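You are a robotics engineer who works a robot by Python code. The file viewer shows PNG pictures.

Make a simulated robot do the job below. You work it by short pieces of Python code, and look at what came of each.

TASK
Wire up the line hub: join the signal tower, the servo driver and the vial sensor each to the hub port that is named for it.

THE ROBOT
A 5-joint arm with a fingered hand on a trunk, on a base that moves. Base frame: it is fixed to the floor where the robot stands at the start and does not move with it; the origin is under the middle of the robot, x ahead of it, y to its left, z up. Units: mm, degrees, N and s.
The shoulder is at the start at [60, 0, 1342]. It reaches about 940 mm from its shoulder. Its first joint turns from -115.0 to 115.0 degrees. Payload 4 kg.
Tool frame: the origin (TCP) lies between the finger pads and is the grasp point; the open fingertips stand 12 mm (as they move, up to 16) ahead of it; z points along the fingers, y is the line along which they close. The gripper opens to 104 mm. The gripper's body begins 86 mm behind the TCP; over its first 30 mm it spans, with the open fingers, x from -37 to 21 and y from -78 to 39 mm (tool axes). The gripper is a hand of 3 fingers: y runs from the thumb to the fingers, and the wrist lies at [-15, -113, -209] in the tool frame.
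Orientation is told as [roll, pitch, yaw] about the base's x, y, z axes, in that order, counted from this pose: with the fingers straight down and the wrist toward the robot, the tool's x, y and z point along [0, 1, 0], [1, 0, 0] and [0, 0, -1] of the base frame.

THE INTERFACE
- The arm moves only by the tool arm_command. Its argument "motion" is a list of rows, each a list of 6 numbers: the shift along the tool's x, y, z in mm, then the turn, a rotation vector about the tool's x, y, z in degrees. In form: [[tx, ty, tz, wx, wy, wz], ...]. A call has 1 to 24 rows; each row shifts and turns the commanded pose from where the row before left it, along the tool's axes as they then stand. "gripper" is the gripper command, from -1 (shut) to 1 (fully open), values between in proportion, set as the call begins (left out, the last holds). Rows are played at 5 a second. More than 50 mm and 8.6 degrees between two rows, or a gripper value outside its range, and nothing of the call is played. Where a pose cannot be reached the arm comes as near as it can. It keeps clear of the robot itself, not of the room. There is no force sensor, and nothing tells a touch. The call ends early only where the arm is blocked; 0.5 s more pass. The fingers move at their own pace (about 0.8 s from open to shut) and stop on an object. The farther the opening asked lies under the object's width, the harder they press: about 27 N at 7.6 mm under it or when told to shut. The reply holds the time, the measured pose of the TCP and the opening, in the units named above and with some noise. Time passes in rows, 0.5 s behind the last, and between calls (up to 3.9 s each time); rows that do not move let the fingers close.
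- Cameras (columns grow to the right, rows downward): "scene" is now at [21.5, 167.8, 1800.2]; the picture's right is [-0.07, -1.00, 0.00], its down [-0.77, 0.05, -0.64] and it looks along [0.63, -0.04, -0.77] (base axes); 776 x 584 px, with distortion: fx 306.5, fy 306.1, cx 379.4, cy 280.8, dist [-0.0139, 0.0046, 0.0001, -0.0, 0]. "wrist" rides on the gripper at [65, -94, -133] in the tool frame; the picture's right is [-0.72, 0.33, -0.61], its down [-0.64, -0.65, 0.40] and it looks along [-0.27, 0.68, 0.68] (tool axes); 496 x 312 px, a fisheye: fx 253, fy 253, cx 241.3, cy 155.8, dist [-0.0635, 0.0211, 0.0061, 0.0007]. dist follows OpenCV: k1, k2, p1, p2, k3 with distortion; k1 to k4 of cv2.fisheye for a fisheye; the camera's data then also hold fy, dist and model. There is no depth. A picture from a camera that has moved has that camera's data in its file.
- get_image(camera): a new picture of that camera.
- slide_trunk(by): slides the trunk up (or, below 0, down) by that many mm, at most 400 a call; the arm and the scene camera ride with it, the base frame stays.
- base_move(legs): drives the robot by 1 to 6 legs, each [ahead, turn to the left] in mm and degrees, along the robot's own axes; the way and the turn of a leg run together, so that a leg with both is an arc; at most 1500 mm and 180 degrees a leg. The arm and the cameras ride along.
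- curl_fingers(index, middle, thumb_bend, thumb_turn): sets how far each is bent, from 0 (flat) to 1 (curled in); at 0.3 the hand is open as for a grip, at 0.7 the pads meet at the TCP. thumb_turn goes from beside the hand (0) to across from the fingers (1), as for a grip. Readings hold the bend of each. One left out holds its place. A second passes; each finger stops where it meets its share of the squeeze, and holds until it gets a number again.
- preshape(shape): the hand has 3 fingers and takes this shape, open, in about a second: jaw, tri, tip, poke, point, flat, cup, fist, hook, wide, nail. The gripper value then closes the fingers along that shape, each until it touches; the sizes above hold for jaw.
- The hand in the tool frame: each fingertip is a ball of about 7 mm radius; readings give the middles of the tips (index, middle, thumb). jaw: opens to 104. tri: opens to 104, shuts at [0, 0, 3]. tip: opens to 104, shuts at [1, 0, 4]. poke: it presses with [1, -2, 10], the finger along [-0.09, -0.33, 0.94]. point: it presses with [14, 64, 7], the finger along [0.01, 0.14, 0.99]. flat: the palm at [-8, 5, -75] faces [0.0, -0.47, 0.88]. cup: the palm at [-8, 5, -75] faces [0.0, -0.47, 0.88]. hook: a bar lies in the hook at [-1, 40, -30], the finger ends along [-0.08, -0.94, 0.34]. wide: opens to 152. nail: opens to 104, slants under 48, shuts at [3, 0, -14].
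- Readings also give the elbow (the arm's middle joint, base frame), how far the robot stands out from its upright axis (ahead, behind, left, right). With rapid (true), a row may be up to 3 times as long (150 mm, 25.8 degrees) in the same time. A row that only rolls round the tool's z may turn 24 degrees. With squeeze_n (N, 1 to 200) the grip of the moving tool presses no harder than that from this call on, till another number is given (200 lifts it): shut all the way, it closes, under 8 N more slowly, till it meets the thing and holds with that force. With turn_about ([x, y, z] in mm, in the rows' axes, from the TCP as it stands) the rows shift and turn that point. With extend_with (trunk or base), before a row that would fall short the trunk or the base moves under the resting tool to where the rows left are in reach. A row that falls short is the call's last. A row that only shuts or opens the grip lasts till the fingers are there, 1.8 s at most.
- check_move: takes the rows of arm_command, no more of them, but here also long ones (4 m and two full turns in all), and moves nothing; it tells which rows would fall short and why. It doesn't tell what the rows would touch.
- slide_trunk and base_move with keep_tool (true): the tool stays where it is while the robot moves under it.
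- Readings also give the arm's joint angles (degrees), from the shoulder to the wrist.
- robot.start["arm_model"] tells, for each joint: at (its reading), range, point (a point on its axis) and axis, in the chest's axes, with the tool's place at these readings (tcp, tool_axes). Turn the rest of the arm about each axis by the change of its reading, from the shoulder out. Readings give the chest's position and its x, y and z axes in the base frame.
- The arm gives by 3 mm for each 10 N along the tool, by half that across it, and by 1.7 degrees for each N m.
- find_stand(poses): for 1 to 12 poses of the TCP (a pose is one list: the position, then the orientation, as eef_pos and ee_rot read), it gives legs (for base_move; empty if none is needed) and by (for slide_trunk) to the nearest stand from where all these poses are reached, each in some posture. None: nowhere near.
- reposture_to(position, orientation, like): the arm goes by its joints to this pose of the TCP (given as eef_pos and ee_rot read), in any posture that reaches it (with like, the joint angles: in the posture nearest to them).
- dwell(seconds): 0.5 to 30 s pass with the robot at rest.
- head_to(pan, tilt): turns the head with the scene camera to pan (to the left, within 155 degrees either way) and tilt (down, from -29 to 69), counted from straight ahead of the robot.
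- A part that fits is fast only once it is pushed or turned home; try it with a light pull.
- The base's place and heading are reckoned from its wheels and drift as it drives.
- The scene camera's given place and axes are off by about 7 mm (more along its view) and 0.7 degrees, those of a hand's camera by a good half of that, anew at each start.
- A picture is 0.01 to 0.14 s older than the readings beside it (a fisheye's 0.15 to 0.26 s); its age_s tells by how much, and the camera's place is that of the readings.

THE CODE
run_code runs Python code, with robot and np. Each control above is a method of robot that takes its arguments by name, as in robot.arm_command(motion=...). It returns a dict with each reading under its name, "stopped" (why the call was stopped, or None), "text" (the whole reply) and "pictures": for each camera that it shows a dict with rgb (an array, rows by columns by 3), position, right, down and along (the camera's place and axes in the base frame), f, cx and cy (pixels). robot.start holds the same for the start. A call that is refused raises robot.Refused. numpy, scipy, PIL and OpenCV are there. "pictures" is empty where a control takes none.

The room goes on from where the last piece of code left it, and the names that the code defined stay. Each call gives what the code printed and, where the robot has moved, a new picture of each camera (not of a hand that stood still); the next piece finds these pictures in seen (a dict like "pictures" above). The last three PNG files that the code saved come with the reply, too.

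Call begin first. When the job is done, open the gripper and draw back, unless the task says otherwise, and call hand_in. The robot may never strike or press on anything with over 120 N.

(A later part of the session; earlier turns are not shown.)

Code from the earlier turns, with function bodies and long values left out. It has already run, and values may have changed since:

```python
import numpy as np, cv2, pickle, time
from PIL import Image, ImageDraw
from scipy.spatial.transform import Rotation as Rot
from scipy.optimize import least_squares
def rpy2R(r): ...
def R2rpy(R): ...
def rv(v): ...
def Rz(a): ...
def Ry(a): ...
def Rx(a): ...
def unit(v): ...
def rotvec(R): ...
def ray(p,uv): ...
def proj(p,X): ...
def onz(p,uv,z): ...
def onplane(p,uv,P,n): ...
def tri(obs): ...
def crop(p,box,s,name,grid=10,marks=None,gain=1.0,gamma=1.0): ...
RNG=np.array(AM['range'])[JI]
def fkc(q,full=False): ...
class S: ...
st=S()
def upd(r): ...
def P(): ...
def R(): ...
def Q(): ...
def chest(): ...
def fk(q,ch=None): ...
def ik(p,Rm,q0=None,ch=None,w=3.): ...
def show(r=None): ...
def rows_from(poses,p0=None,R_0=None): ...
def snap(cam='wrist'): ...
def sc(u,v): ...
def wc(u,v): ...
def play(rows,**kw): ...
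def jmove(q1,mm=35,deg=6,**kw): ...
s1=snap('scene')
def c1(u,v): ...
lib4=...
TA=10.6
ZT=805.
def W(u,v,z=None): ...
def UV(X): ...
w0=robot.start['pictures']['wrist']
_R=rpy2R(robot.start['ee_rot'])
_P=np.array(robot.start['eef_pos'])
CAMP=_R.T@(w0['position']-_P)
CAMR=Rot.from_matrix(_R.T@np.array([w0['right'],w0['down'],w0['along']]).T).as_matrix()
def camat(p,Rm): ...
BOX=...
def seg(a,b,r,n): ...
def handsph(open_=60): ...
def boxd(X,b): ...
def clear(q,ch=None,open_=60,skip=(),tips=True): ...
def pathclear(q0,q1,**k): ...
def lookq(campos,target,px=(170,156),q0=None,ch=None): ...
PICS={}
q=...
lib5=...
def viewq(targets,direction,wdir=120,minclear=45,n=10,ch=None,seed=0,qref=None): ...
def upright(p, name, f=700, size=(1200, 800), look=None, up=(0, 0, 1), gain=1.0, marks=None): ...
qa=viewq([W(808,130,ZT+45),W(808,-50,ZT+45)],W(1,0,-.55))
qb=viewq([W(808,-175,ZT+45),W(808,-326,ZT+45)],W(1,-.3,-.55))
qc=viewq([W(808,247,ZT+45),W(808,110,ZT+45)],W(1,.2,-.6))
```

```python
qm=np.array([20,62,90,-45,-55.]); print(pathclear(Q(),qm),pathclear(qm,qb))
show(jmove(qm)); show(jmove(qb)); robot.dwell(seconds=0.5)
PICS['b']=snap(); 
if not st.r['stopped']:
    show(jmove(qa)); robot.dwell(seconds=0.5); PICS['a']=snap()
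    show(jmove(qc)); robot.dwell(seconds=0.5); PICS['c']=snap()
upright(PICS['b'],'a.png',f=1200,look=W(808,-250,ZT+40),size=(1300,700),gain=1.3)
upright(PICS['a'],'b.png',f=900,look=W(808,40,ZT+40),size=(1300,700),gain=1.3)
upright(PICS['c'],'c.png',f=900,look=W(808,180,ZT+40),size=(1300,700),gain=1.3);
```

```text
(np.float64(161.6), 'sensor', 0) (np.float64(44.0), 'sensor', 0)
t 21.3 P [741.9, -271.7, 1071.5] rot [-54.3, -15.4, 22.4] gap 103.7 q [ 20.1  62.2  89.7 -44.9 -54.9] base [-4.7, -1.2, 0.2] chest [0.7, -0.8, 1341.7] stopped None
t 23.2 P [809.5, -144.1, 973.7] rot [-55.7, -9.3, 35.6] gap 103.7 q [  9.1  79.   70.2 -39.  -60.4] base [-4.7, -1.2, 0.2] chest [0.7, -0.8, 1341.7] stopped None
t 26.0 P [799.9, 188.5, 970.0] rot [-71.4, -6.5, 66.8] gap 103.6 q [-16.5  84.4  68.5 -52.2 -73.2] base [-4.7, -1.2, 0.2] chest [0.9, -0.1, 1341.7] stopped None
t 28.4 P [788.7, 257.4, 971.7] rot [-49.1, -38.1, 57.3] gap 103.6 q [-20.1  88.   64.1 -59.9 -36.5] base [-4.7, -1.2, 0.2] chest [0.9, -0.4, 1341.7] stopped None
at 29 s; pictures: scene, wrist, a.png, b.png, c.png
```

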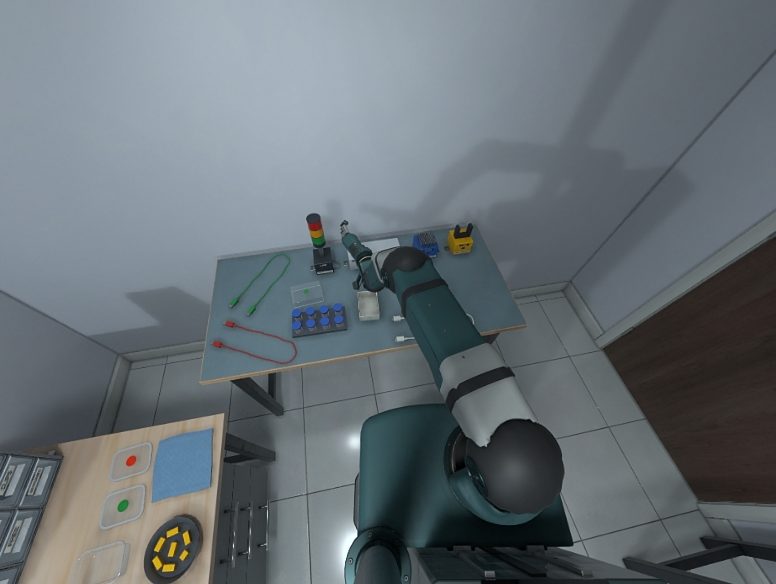

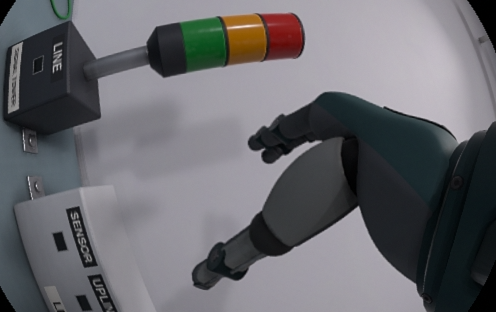

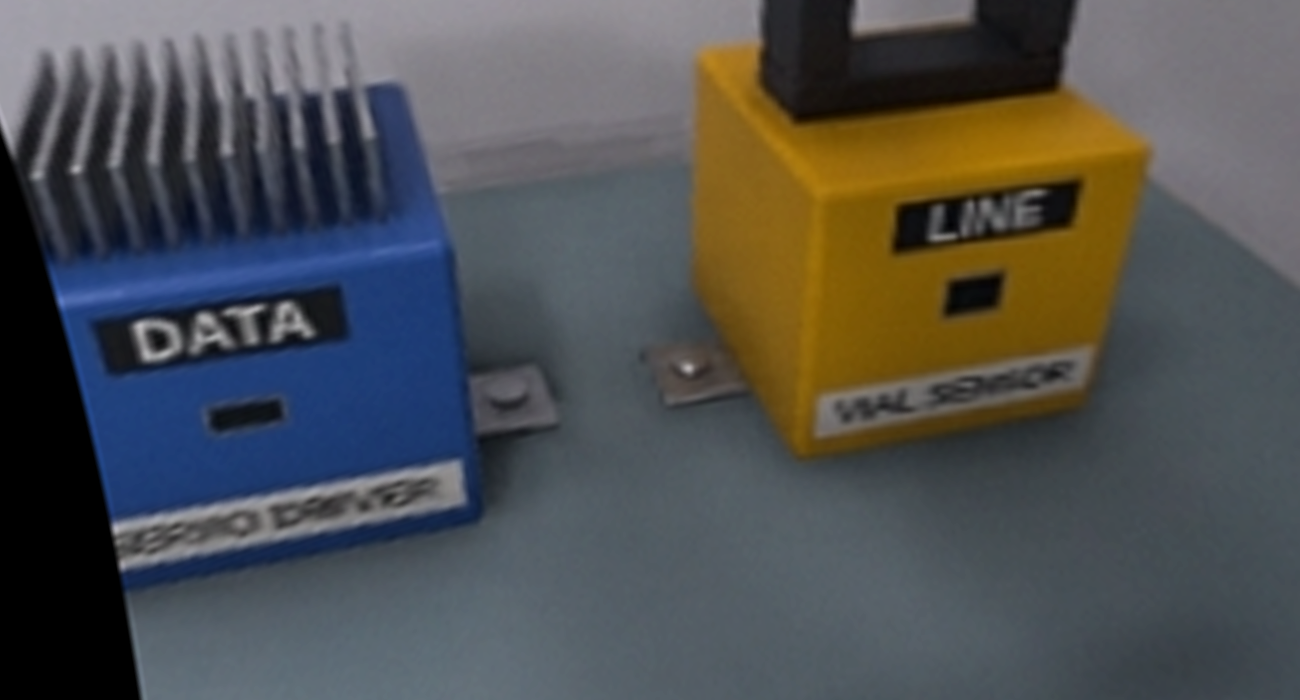

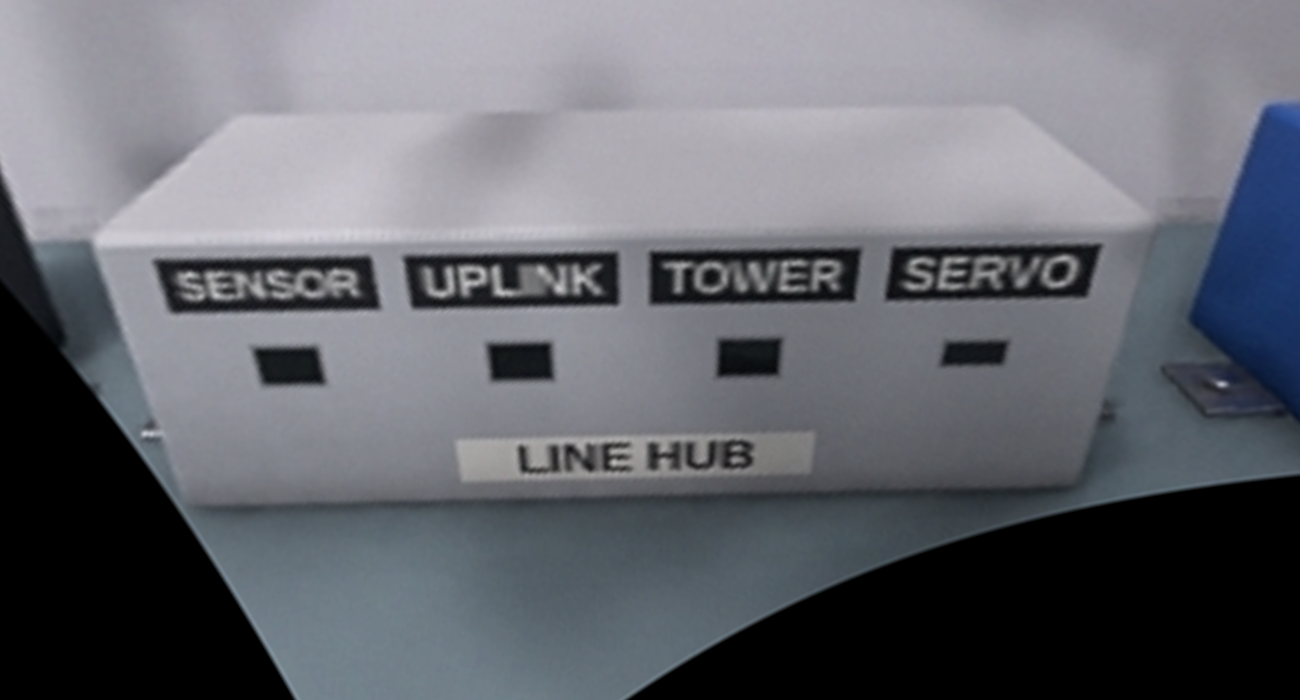

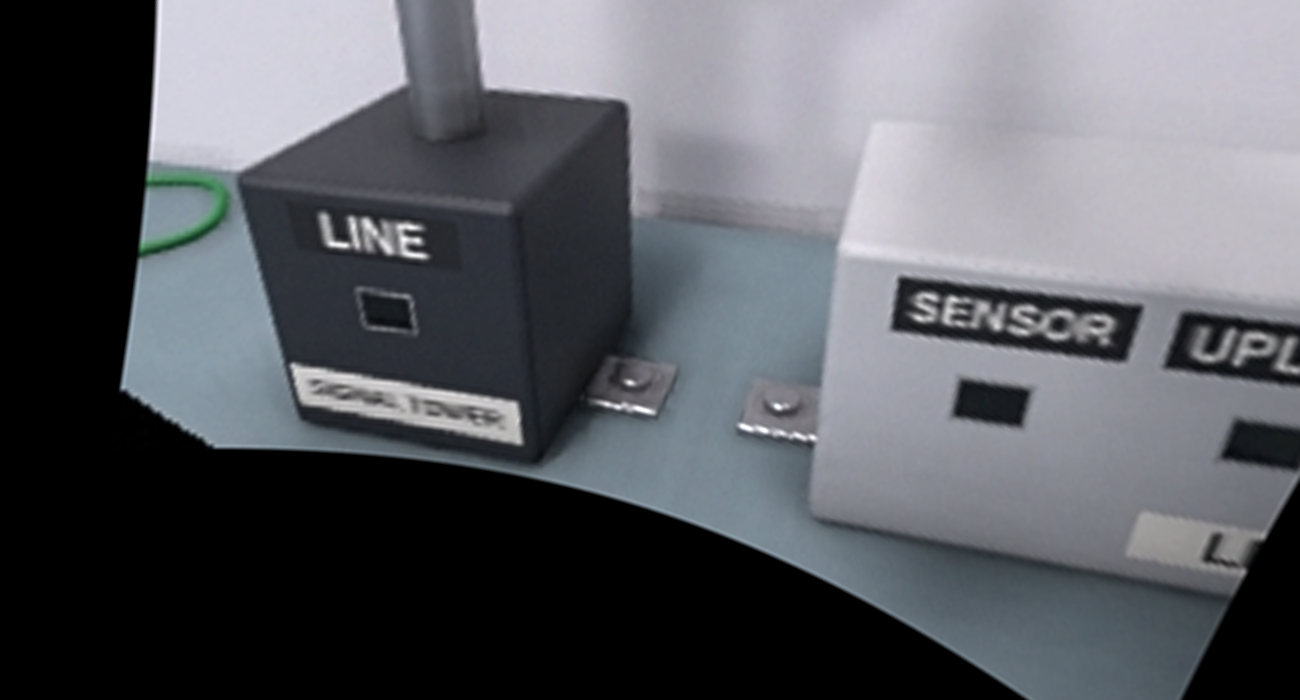

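```python
qd=viewq([W(557,20,ZT+5),W(476,20,ZT+5)],W(0.1,.3,-1),minclear=35)
qm2=np.array([-12,62,90,-45,-45.]); print(pathclear(Q(),qm2),pathclear(qm2,qd))
qe=viewq([W(557,20,ZT+5),W(476,20,ZT+5)],W(0.8,0,-1),minclear=35); print(pathclear(qd,qe))
qf=viewq([W(557,20,ZT+5),W(476,20,ZT+5)],W(0.3,-1,-1),minclear=35); print(pathclear(qe,qf))
```

```text
view q [ -5.09  72.26 106.18  18.48  75.28] cam [491.36  -5.18 965.7 ] dist 160 px [[39.0, 27.0], [111.0, 123.0]] (np.float64(33.9), 'table', 4)
(np.float64(43.8), 'lamp', 4) (np.float64(-14.0), 'table', 0)
view q [ -9.71  71.48 105.26 -35.77 -44.73] cam [437.2   20.36 956.99] dist 167 px [[167.0, 136.0], [64.0, 149.0]] (np.float64(30.0), 'table', 0)
(np.float64(-14.0), 'table', 1)
view q [-32.82  71.51 103.59  21.49 146.76] cam [492.39 108.05 974.6 ] dist 188 px [[39.0, 24.0], [142.0, 38.0]] (np.float64(34.3), 'table', 8)
(np.float64(-14.0), 'table', 0)
at 29 s; pictures: none, as the robot has not moved
```

```python
lib6 = r'''
def safemove(q1,need=25,**k):
    q0=Q(); q1=np.array(q1,float); need=min(need,clear(q0,**k)[0]-3,clear(q1,**k)[0]-3)
    for d in [0,5,10,15,20,26,32,40]:
        for e in [0,-.5,.5]:
            D=np.array([0,-d,d*e,0,0]); a=np.clip(q0+D,RNG[:,0]+1,RNG[:,1]-1); b=np.clip(q1+D,RNG[:,0]+1,RNG[:,1]-1)
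            c=min(pathclear(q0,a,**k)[0],pathclear(a,b,**k)[0],pathclear(b,q1,**k)[0])
            if c>=need:
                for w in ([a,b,q1] if d else [q1]):
                    r=jmove(w)
                    if r['stopped']: raise RuntimeError('stopped '+r['text'])
                print('safemove lift',d,'clear',c); return r
    raise RuntimeError('no path')
def look(name,cam='wrist'):
    upd(robot.dwell(seconds=0.5)); p=snap(cam); p['r']=st.r; PICS[name]=p; return p
'''
open('lib6.py','w').write(lib6); exec(lib6)
show(safemove(qe)); look('e')
show(safemove(qd)); look('d')
upright(PICS['e'],'a.png',f=1300,look=W(515,20,ZT),size=(1000,900),gain=1.2)
upright(PICS['d'],'b.png',f=1100,look=W(515,20,ZT),size=(1000,900),gain=1.2,up=W(1,0,0));
```

```text
safemove lift 0 clear 29.6
t 31.6 P [566.7, 72.2, 857.7] rot [-26.5, 6.5, 44.4] gap 103.6 q [ -9.7  71.4 105.4 -35.6 -44.9] base [-4.7, -1.2, 0.2] chest [1.1, -0.4, 1341.7] stopped None
safemove lift 10 clear 26.2
t 38.9 P [375.6, 66.5, 830.3] rot [-21.4, 39.4, -83.3] gap 103.6 q [ -5.2  72.3 105.9  18.7  75.1] base [-4.7, -1.2, 0.2] chest [0.7, -0.6, 1341.8] stopped None
at 39 s; pictures: scene, wrist, a.png, b.png
```

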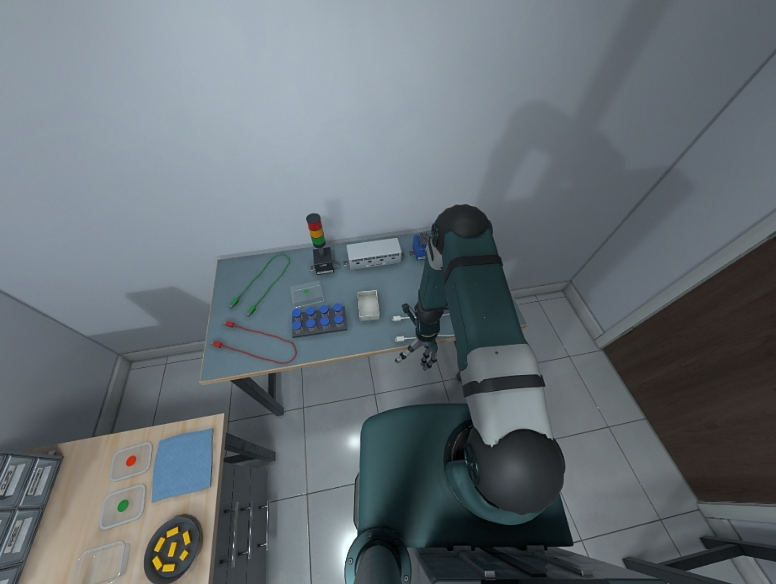

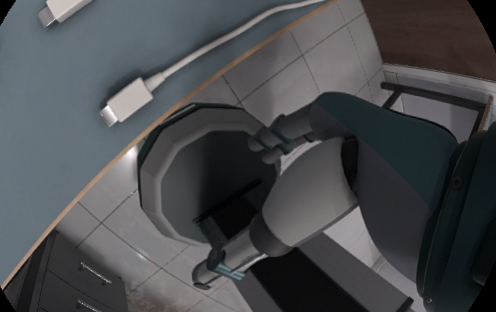

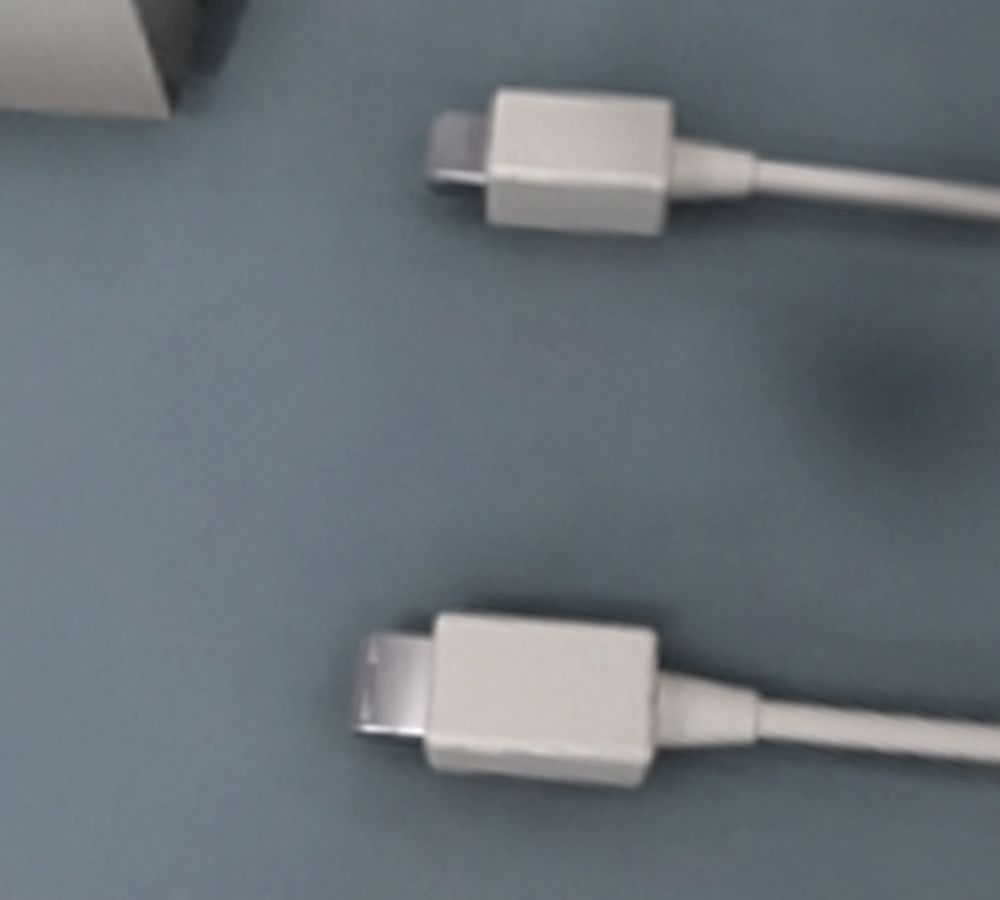

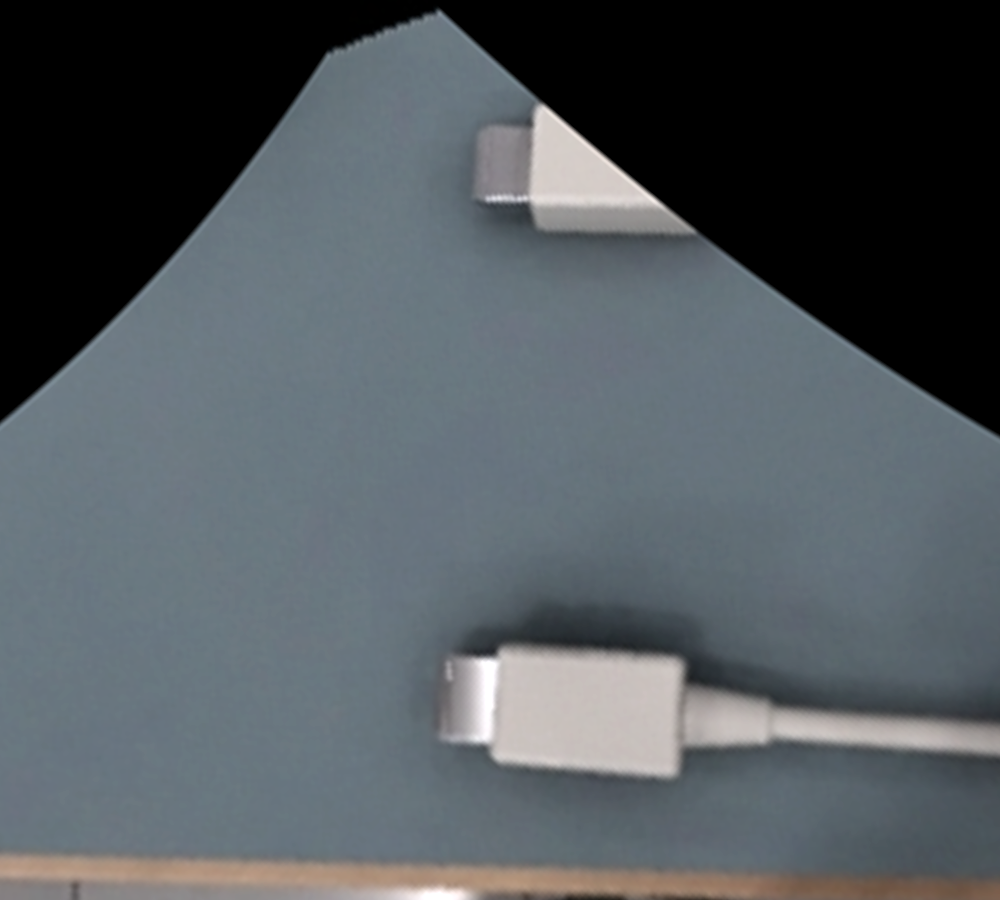

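```python
ve=upright(PICS['e'],None,f=1300,look=W(515,20,ZT),size=(1000,900)); vd=upright(PICS['d'],None,f=1100,look=W(515,20,ZT),size=(1000,900),up=W(1,0,0))
for a,b in [((437,613),(497,645)),((657,628),(686,657)),((652,757),(680,778)),((425,738),(491,764)),((497,90),(536,104)),((487,177),(531,205)),((487,222),(535,229)),((360,733),(443,741)),((366,634),(445,657))]:
    X,e=tri([(ve,a),(vd,b)]); print(UV(X),e)
va=upright(PICS['a'],None,f=900,look=W(808,40,ZT+40),size=(1300,700)); vc=upright(PICS['c'],None,f=900,look=W(808,180,ZT+40),size=(1300,700))
for a,b in [((290,365),(991,403)),((155,259),(898,277)),((372,256),(1142,305)),((190,507),(812,518)),((458,440),(1131,512))]:
    X,e=tri([(va,a),(vc,b)]); print(UV(X),e)
def ortho(p,O,ex,ey,w,h,s,name=None,gain=1.,grid=10,marks=None):
    # picture of the plane through O; ex to the right, ey up, w x h mm, s px per mm
    O=np.array(O,float);ex=unit(ex);ey=unit(ey)
    x,y=np.meshgrid((np.arange(int(w*s))+.5)/s-w/2,h/2-(np.arange(int(h*s))+.5)/s)
    m=proj(p,(O+x[...,None]*ex+y[...,None]*ey).reshape(-1,3)).reshape(*x.shape,2).astype(np.float32)
    out=np.clip(cv2.remap(p['rgb'],m[...,0],m[...,1],cv2.INTER_CUBIC).astype(float)*gain,0,255).astype(np.uint8)
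    im=Image.fromarray(out); d=ImageDraw.Draw(im)
    if grid:
        for k in np.arange(-(w//2//grid)*grid,w/2,grid):
            X=(k+w/2)*s; d.line([X,0,X,8],fill=(255,255,0)); d.text((X+2,8),str(int(k)),fill=(255,255,0))
        for k in np.arange(-(h//2//grid)*grid,h/2,grid):
            Y=(h/2-k)*s; d.line([0,Y,8,Y],fill=(255,255,0)); d.text((10,Y-5),str(int(k)),fill=(255,255,0))
    if name: im.save(name)
    return im
ortho(PICS['a'],W(808,40,ZT+40),W(0,-1,0),[0,0,1],230,100,6,'a.png',gain=1.6)
crop(PICS['a'],(40,20,170,260),5,'b.png',gain=2.2,gamma=.7);
```

```text
[487.53  23.07 814.9 ] [array([32.9,  7.5]), array([-28.5,  -5.1])]
[486.14  -2.31 815.25] [array([32.2,  6.2]), array([-28.3,  -6. ])]
[470.86  -1.08 816.31] [array([34.3,  6.9]), array([-29.2,  -6.8])]
[472.2   23.62 817.31] [array([35.6,  7.9]), array([-29.9,  -5.5])]
[562.71  17.16 819.84] [array([28.8,  7.4]), array([-29.,  -5.])]
[548.24  18.14 818.83] [array([30.7,  7.5]), array([-30.,  -5.])]
[548.33  18.37 808.88] [array([28.3,  6.9]), array([-27.3,  -4.6])]
[474.3   31.32 810.95] [array([35.4,  7.8]), array([-29.5,  -4.9])]
[485.76  31.1  812.05] [array([35.8,  7.9]), array([-30.6,  -4.8])]
[802.95 111.84 847.05] [array([ 0.1, -4.7]), array([-0.9,  4.9])]
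[803.8  132.22 870.23] [array([-0.2, -5.1]), array([-1. ,  5.2])]
[803.37  92.02 870.69] [array([-0.1, -6.2]), array([-1.5,  6.8])]
[804.74 142.07 809.15] [array([ 0.4, -3.7]), array([-0.7,  3.6])]
[806.1   81.45 825.12] [array([ 0.1, -3.5]), array([-0.7,  3.8])]
at 39 s; pictures: a.png, b.png
```

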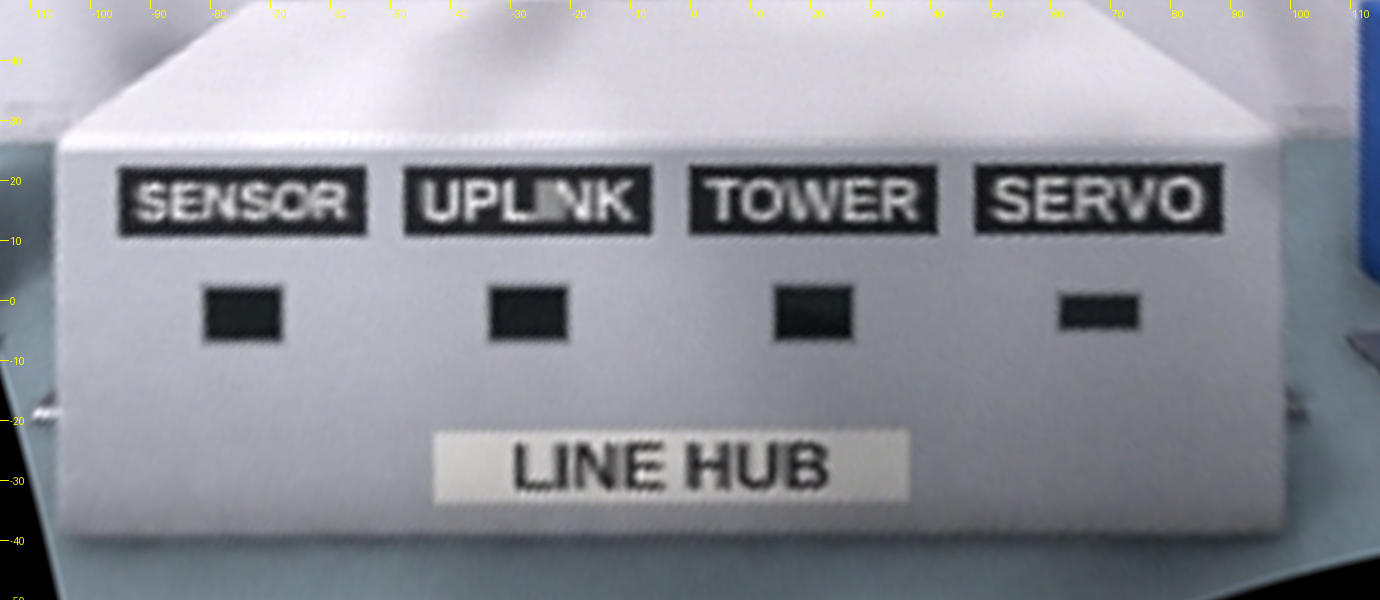

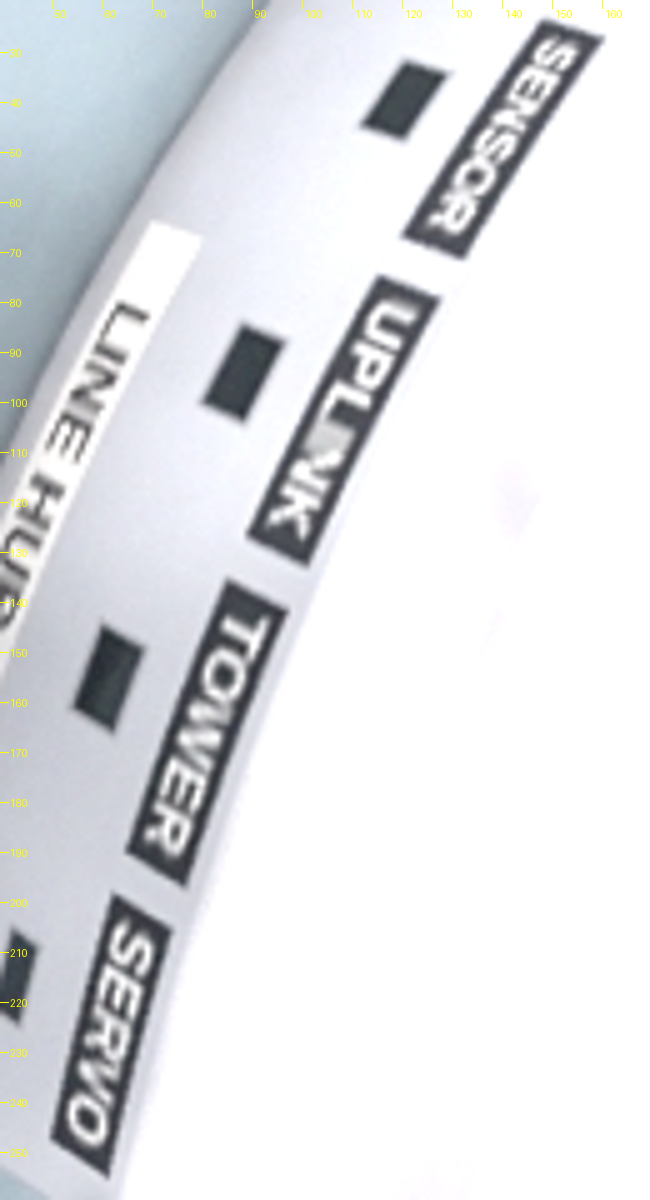

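```python
qh=np.array([-25,5,95,-60,-90.]); print(fk(qh)[0],clear(qh))
qi=np.array([-5,45,100,10,75.]); print(pathclear(Q(),qi),pathclear(qi,qh))
show(jmove(qi)); show(jmove(qh))
d=P()-np.array([21,168,1800]); print(d)
upd(robot.head_to(pan=float(np.degrees(np.arctan2(d[1],d[0]))),tilt=float(np.degrees(np.arctan2(-d[2],np.hypot(*d[:2]))))))
rs=[upd(robot.dwell(seconds=.5)) for i in range(12)]
for k in ['eef_pos','ee_rot','joint angles','chest position']:
    A=np.array([r[k] for r in rs]); print(k,A.mean(0),A.std(0))
```

```text
[ 606.24  214.63 1822.49] (np.float64(305.3), 'wall', 0)
(np.float64(2.8), 'table', 0) (np.float64(124.2), 'wall', 0)
t 42.2 P [660.8, 90.7, 1078.1] rot [27.3, 27.2, -55.1] gap 103.6 q [-5.  44.8 99.7 10.5 74.9] base [-4.7, -1.2, 0.2] chest [0.9, -0.6, 1341.7] stopped None
t 50.4 P [602.2, 215.4, 1818.8] rot [-133.5, -27.4, 89.2] gap 103.6 q [-25.    4.4  96.2 -60.5 -89.8] base [-4.7, -1.2, 0.2] chest [0.8, -0.5, 1341.7] stopped None
[581.2  47.4  18.8]
eef_pos [ 602.2  215.4 1818.9] [0. 0. 0.]
ee_rot [-133.5  -27.4   89.3] [0. 0. 0.]
joint angles [-25.    4.4   0.   96.2   0.  -60.6 -89.8] [0. 0. 0. 0. 0. 0. 0.]
chest position [   0.8   -0.5 1341.7] [0. 0. 0.]
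at 58 s; pictures: scene, wrist
```

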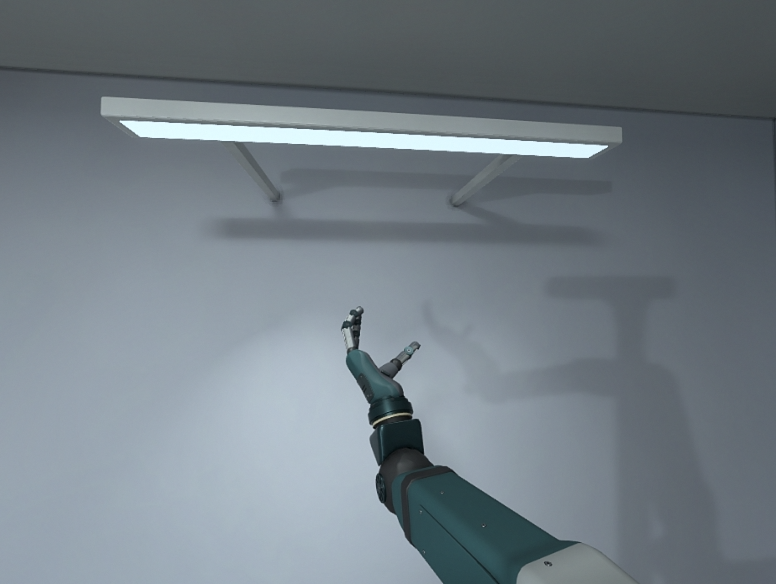

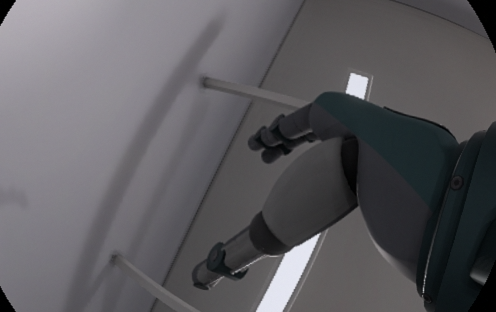

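```python
hc=np.array([21,168,1800.])
best=[]
for s in range(30):
    rng=np.random.default_rng(s)
    def f(q):
        p,Rm=fk(q); c=p+Rm@[0,0,-25]; d=hc-c; L=np.linalg.norm(d)
        return np.r_[(L-260)*.5,150*(np.abs(d/L@Rm[:,0])-1)*3,150*(d/L@Rm[:,1]),150*(d/L@Rm[:,2]),max(260-p[0],0),max(p[2]-1850,0)]
    r=least_squares(f,[rng.uniform(-60,0),rng.uniform(-10,30),rng.uniform(60,120),rng.uniform(-110,-60),rng.uniform(-170,170)],bounds=(RNG[:,0]+3,RNG[:,1]-3))
    best.append((r.cost,r.x))
best.sort(key=lambda a:np.round(a[0])*1000+np.abs(a[1]-Q()).sum())
for c,q in best[:5]:
    p,Rm=fk(q); print(round(c,1),q,p,Rm.T@unit(hc-p),p+Rm@CAMP)
```

```text
Traceback (most recent call last):
  File "code13", line 9, in <module>
    r=least_squares(f,[rng.uniform(-60,0),rng.uniform(-10,30),rng.uniform(60,120),rng.uniform(-110,-60),rng.uniform(-170,170)],bounds=(RNG[:,0]+3,RNG[:,1]-3))
ValueError: Initial guess is outside of provided bounds
at 58 s; pictures: none, as the robot has not moved
```

```python
best=[]
for s in range(30):
    rng=np.random.default_rng(s)
    r=least_squares(f,[rng.uniform(-60,0),rng.uniform(-10,30),rng.uniform(60,120),rng.uniform(-110,-60),rng.uniform(-160,160)],bounds=(RNG[:,0]+3,RNG[:,1]-3))
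    best.append((r.cost,r.x))
best.sort(key=lambda a:np.round(a[0])*1000+np.abs(a[1]-Q()).sum())
for c,q in best[:8]:
    p,Rm=fk(q); print(round(c,1),q,p,Rm.T@unit(hc-p),p+Rm@CAMP)
```

```text
0.0 [ -60.23   -6.47  118.66 -111.99 -123.49] [ 260.    271.59 1819.29] [-1.  -0.  -0.1] [ 315.83  307.29 1656.42]
0.0 [ -60.24   -6.55  118.87 -111.92 -123.48] [ 260.    271.73 1818.58] [-1.  -0.  -0.1] [ 315.54  306.95 1655.51]
0.0 [ -60.24   -6.57  118.9  -111.91 -123.48] [ 260.    271.75 1818.46] [-1.   0.  -0.1] [ 315.49  306.9  1655.35]
0.0 [ -60.24   -6.57  118.91 -111.9  -123.48] [ 260.    271.75 1818.42] [-1.   0.  -0.1] [ 315.47  306.88 1655.31]
0.0 [ -60.26   -6.68  119.17 -111.81 -123.47] [ 260.    271.91 1817.53] [-1.   0.  -0.1] [ 315.12  306.45 1654.17]
0.0 [ -60.26   -6.69  119.2  -111.8  -123.47] [ 260.    271.92 1817.44] [-1.  -0.  -0.1] [ 315.08  306.4  1654.05]
0.0 [ -60.26   -6.71  119.24 -111.78 -123.47] [ 260.    271.95 1817.27] [-1.  -0.  -0.1] [ 315.01  306.32 1653.85]
0.0 [ -60.27   -6.8   119.47 -111.7  -123.46] [ 260.    272.08 1816.47] [-1.  -0.  -0.1] [ 314.69  305.92 1652.82]
at 58 s; pictures: none, as the robot has not moved
```

```python
show(jmove([-45,-4,118,-110,-110]))
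d=P()+R()@[0,0,-25]-hc
upd(robot.head_to(pan=float(np.degrees(np.arctan2(d[1],d[0]))),tilt=float(np.degrees(np.arctan2(-d[2],np.hypot(*d[:2]))))))
print(R().T@unit(-d))
tiles=[];wt=[]
Z=[[0,0,0,0,0,0]]
for sh in ['jaw','tip','nail']:
    upd(robot.preshape(shape=sh)); row=[];wr=[]
    for g in [-0.45,-0.7]:
        r=upd(robot.arm_command(motion=Z*5,gripper=g)); print(sh,g,r['finger_gap'],r['bend'],r['fingertips'])
        s=snap('scene'); w=snap('wrist'); PICS[(sh,g,'s')]=s; PICS[(sh,g,'w')]=w; w['r']=r
        row.append(np.array(ortho(s,P()+R()@[0,0,-35],R()[:,1],-R()[:,2],130,120,4,gain=1.4)))
        wr.append(np.array(crop(w,(150,80,330,260),3,None,grid=20,gain=1.4,marks=proj(w,P()+np.array(r['fingertips'])@R().T))))
    tiles.append(np.vstack(row)); wt.append(np.vstack(wr))
Image.fromarray(np.hstack(tiles)).save('a.png'); Image.fromarray(np.hstack(wt)).save('b.png')
```

```text
t 60.2 P [353.6, 235.5, 1808.0] rot [-175.1, -35.4, 112.1] gap 103.6 q [ -44.6   -3.8  117.6 -109.6 -109.6] base [-4.7, -1.2, 0.2] chest [0.6, -0.7, 1341.7] stopped None
[-0.98  0.14 -0.13]
jaw -0.45 28.4 [0.59, 0.59, 0.59, 1.0] [[5.7, 21.1, 3.5], [-10.8, 20.2, 4.0], [-0.5, -22.9, 3.3]]
jaw -0.7 13.1 [0.64, 0.64, 0.66, 1.0] [[5.9, 14.5, 4.3], [-11.5, 14.8, 4.3], [-0.3, -14.7, 3.6]]
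tip -0.45 25.8 [0.58, 0.93, 0.6, 1.0] [[0.3, 21.3, 3.7], [-9.8, -4.7, -46.6], [-0.7, -22.2, 3.4]]
tip -0.7 15.9 [0.64, 0.93, 0.64, 1.0] [[-0.3, 15.4, 4.3], [-9.8, -4.7, -46.6], [-0.4, -16.0, 2.7]]
nail -0.45 28.1 [0.71, 0.93, 0.5, 1.0] [[1.6, 21.5, -14.3], [-9.8, -4.7, -46.6], [2.3, -22.4, -14.7]]
nail -0.7 15.5 [0.73, 0.93, 0.5, 1.0] [[3.1, 15.0, -14.8], [-9.8, -4.7, -46.6], [2.2, -15.5, -15.3]]
at 76 s; pictures: scene, wrist, a.png, b.png
```

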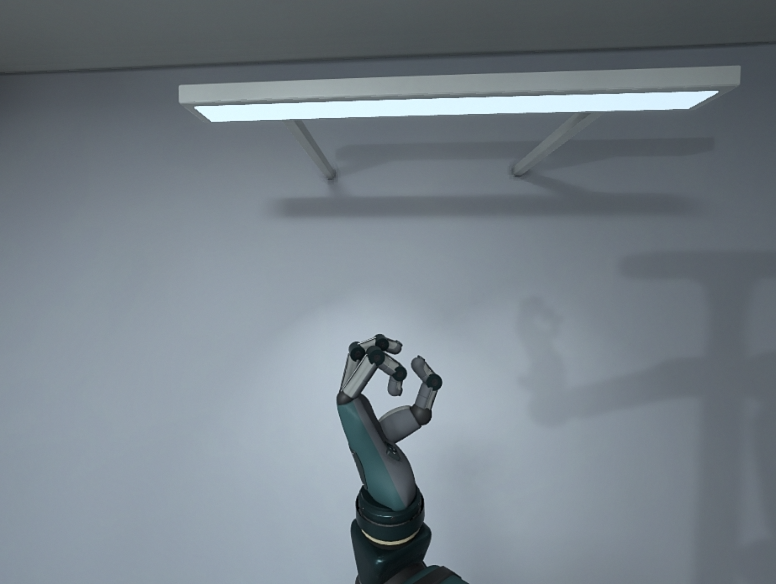

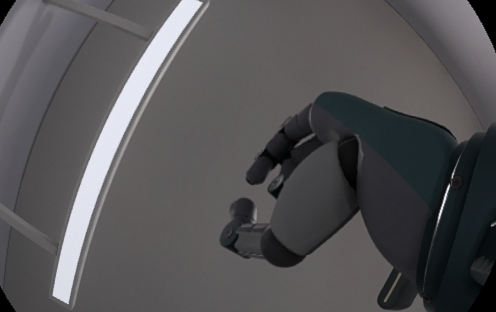

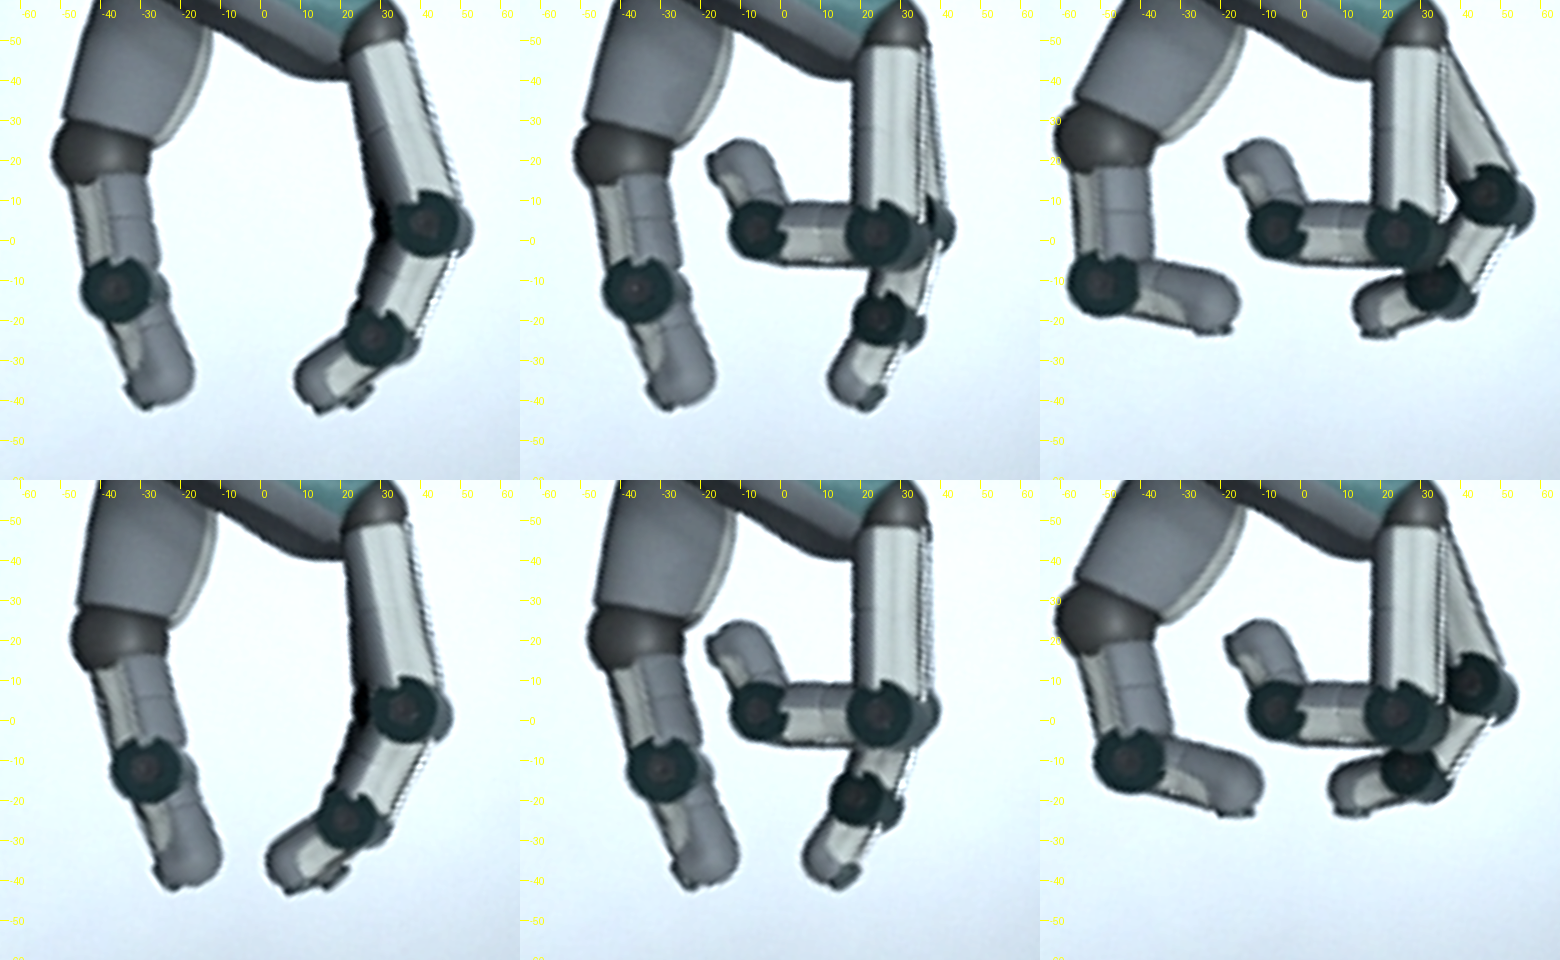

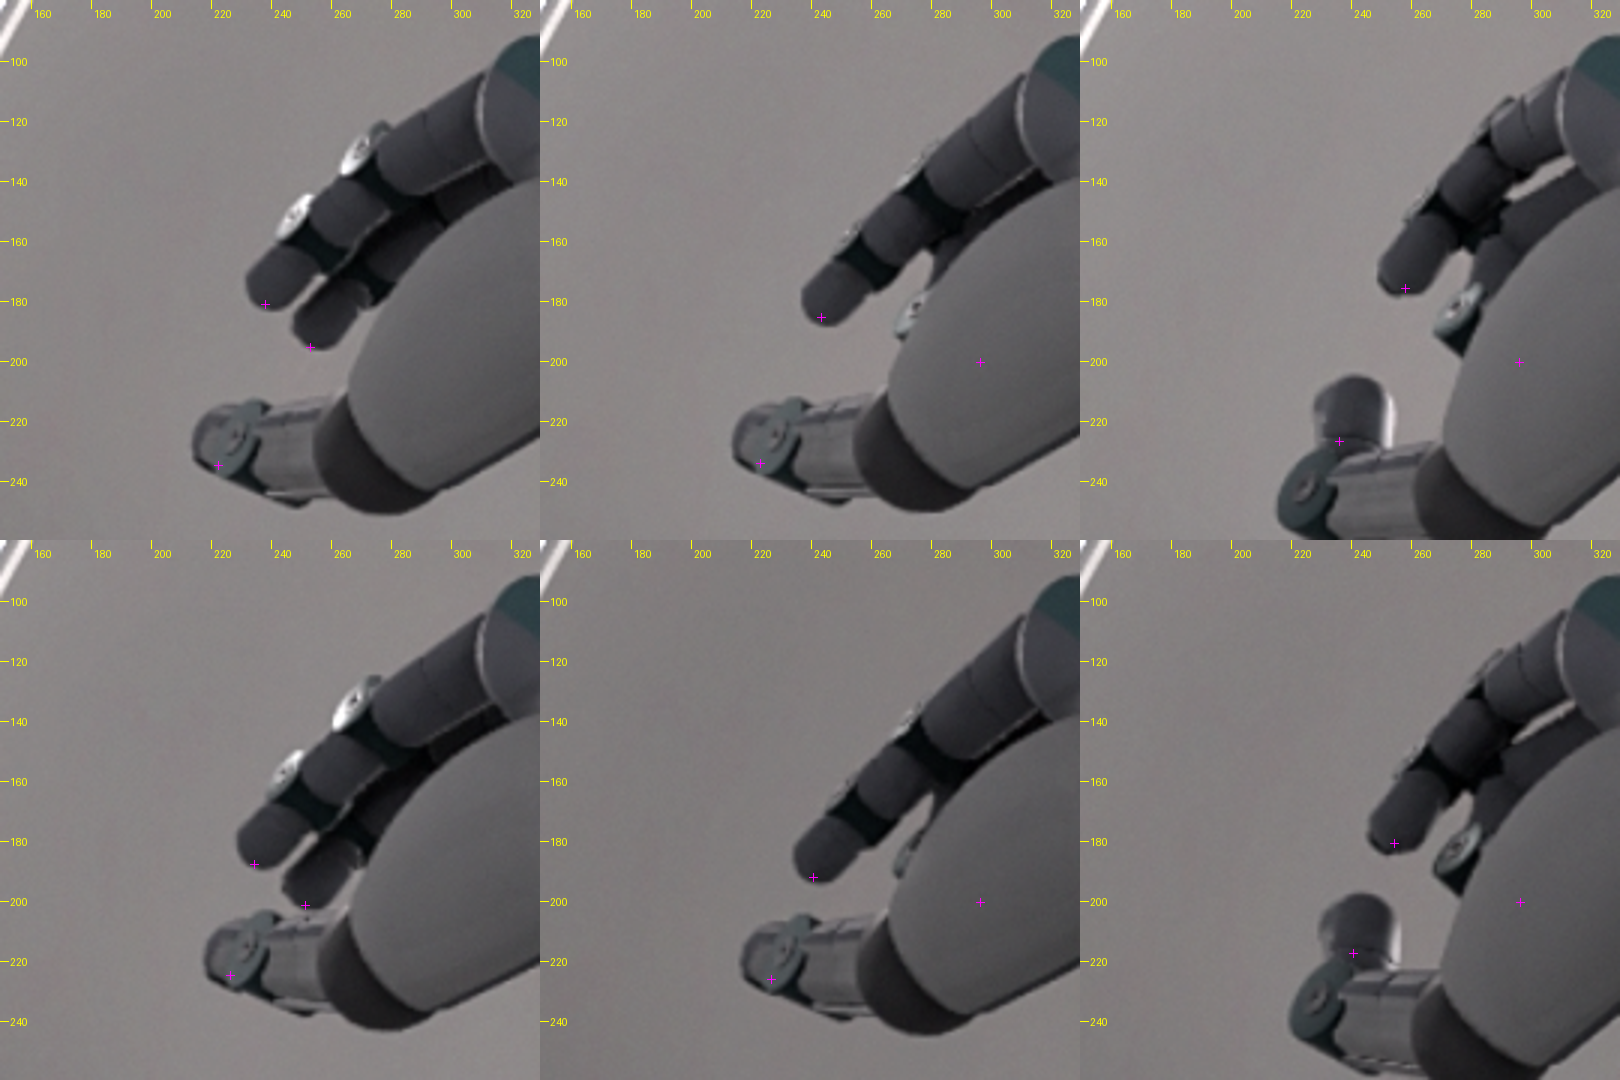

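```python
upd(robot.preshape(shape='tip')); upd(robot.arm_command(motion=Z*4,gripper=-0.7))
upd(robot.head_to(pan=0,tilt=55))
lib7 = r'''
HM=np.zeros((312,496),np.uint8)
cv2.fillPoly(HM,[np.array([(230,180),(248,153),(278,123),(310,98),(318,88),(380,98),(460,128),(496,118),(496,312),(380,312),(375,290),(385,255),(358,215),(300,247),(280,249),(245,240),(214,227),(216,205),(236,198)])],1)
_y,_x=np.mgrid[:312,:496]; HM[np.hypot(_x-241.3,_y-155.8)>262]=1
HMD=cv2.distanceTransform((1-np.pad(HM,1,constant_values=1)).astype(np.uint8),cv2.DIST_L2,3)[1:-1,1:-1]
def freepx(px):
    px=np.array(px).reshape(-1,2); i=np.round(px).astype(int); ok=(i[:,0]>=0)&(i[:,0]<496)&(i[:,1]>=0)&(i[:,1]<312)
    out=np.zeros(len(px)); out[ok]=HMD[i[ok,1],i[ok,0]]; return out
'''
open('lib7.py','w').write(lib7); exec(lib7)
F=np.array([W(806,v,z) for v in [113,66,19,-28] for z in [845,863]]+[W(806,44,819)])
rng=np.random.default_rng(1); C=[]
t0=time.time()
while time.time()-t0<40:
    q=np.array([rng.uniform(-35,10),rng.uniform(55,100),rng.uniform(30,120),rng.uniform(-100,40),rng.uniform(-165,165)])
    cm=camat(*fk(q)); d=F.mean(0)-cm['position']; L=np.linalg.norm(d)
    if L>270 or UV(d/L)[0]<.55: continue
    px=proj(cm,F); n=(freepx(px)>14).sum()
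    if n<7 or clear(q,open_=18)[0]<30: continue
    C.append((q,cm,L,n))
print(len(C))
def feat(c): return np.r_[UV(c[1]['position'])/60,c[1]['right']*1.5,c[1]['along']*2.5]
Fe=np.array([feat(c) for c in C]); sel=[int(np.argmin([c[2] for c in C]))]
for i in range(13):
    sel.append(int(np.argmax(np.min(np.linalg.norm(Fe[:,None]-Fe[sel][None],axis=2),axis=1))))
sel.sort(key=lambda i:C[i][0][4])
for i in sel: print(C[i][0],round(C[i][2]),C[i][3],UV(C[i][1]['position']),proj(C[i][1],F.mean(0)),clear(C[i][0],open_=18))
```

```text
607
[ -25.03   85.19   84.28  -69.98 -153.44] 257 9 [577.54  33.19 968.26] [[143.57  48.8 ]] (np.float64(35.1), 'vials', 4)
[ -21.43   72.64   76.43   -4.7  -144.28] 263 7 [ 636.67   14.47 1048.91] [[160.43 161.07]] (np.float64(53.3), 'box', 4)
[  -9.34   79.46   72.92  -39.59 -138.3 ] 268 9 [ 649.91 -104.47 1011.52] [[322.11  50.79]] (np.float64(44.0), 'hub', 4)
[ -31.6    82.44   56.79    4.95 -100.54] 267 7 [ 619.25  157.3  1002.53] [[ 53.08 273.13]] (np.float64(39.1), 'tower', 0)
[-13.05  94.15  76.32 -82.41 -97.32] 249 9 [567.43 -28.53 861.74] [[200.31  81.6 ]] (np.float64(30.7), 'table', 19)
[ -8.73  66.99  85.68 -48.13 -61.82] 266 7 [ 631.82  -16.94 1041.52] [[48.29 41.92]] (np.float64(133.9), 'wall', 0)
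[-13.12  98.25  41.66 -40.69 -38.86] 128 7 [704.56  62.34 925.2 ] [[ 64.47 213.78]] (np.float64(30.4), 'hub', 8)
[-18.38  81.61  84.21 -56.52 -36.7 ] 268 9 [557.78 105.11 928.37] [[193.42 227.17]] (np.float64(55.8), 'box', 10)
[-8.86 73.6  67.38  8.46 -9.37] 266 7 [ 651.64   45.98 1066.24] [[182.03 123.12]] (np.float64(53.9), 'hub', 0)
[ -0.6   91.47  80.6  -83.02  11.7 ] 264 7 [564.04 -14.   939.74] [[ 41.39 177.24]] (np.float64(39.9), 'pcb', 11)
[-16.11  81.01  77.21 -52.48  19.43] 264 7 [ 626.09  129.46 1023.2 ] [[228.9  288.44]] (np.float64(59.3), 'hub', 8)
[ -8.73  89.08  73.99 -39.87  93.37] 233 9 [ 645.31   -7.57 1011.16] [[173.6  219.45]] (np.float64(35.4), 'table', 4)
[-23.7   81.69  78.52 -27.99 104.44] 267 8 [ 650.21  132.84 1047.62] [[274.79  57.74]] (np.float64(30.9), 'box', 4)
[-14.95  68.4   87.31  19.16 134.4 ] 262 9 [ 654.11   -3.57 1058.67] [[ 38.21 187.37]] (np.float64(32.4), 'box', 0)
at 81 s; pictures: scene, wrist
```

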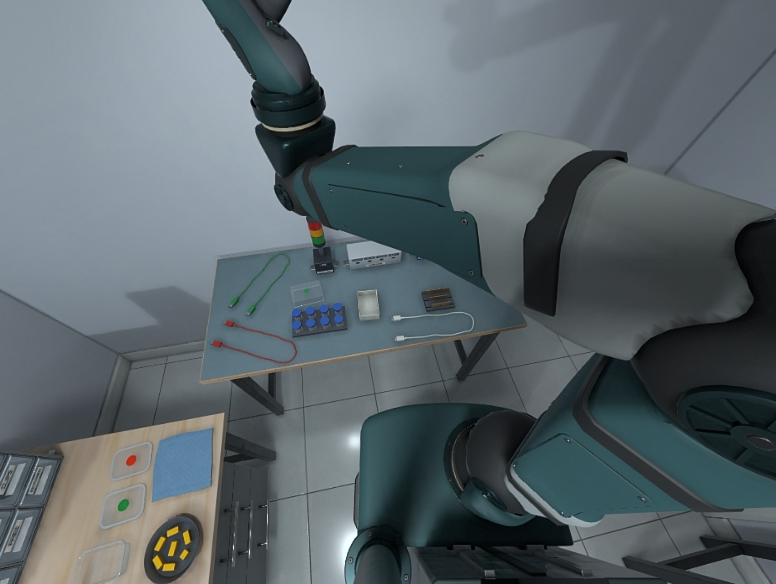

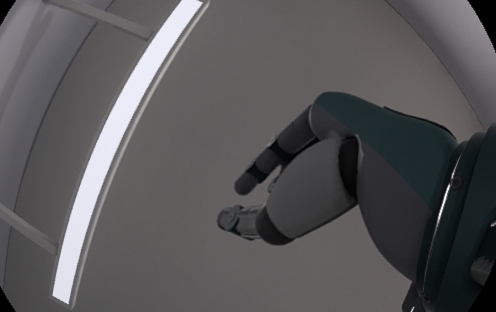

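```python
near=[i for i in range(len(C)) if C[i][2]<195]; print(len(near))
s2=[sel[6]]
for i in range(5):
    s2.append(near[int(np.argmax(np.min(np.linalg.norm(Fe[near][:,None]-Fe[s2][None],axis=2),axis=1)))])
allv=sorted(set(sel+s2)-{sel[4]},key=lambda i:C[i][0][4])
qi=np.array([-15,35,100,-45,-130.]); print(pathclear(Q(),qi,open_=18))
jmove(qi)
for k,i in enumerate(allv):
    safemove(C[i][0],need=28,open_=18); look('cal%d'%k)
NC=len(allv)
T=[PICS['cal%d'%k]['rgb'] for k in range(NC)]
while len(T)%4: T.append(T[0]*0)
Image.fromarray(np.vstack([np.hstack(T[i:i+4]) for i in range(0,len(T),4)])).save('a.png')
pickle.dump(PICS,open('pics.pkl','wb'))
```

```text
36
(np.float64(140.6), 'wall', 0)
safemove lift 0 clear 35.1
safemove lift 0 clear 34.8
safemove lift 0 clear 41.2
safemove lift 0 clear 33.1
Traceback (most recent call last):
  File "code17", line 10, in <module>
    safemove(C[i][0],need=28,open_=18); look('cal%d'%k)
    ~~~~~~~~^^^^^^^^^^^^^^^^^^^^^^^^^^
RuntimeError: no path
at 96 s; pictures: scene, wrist
```

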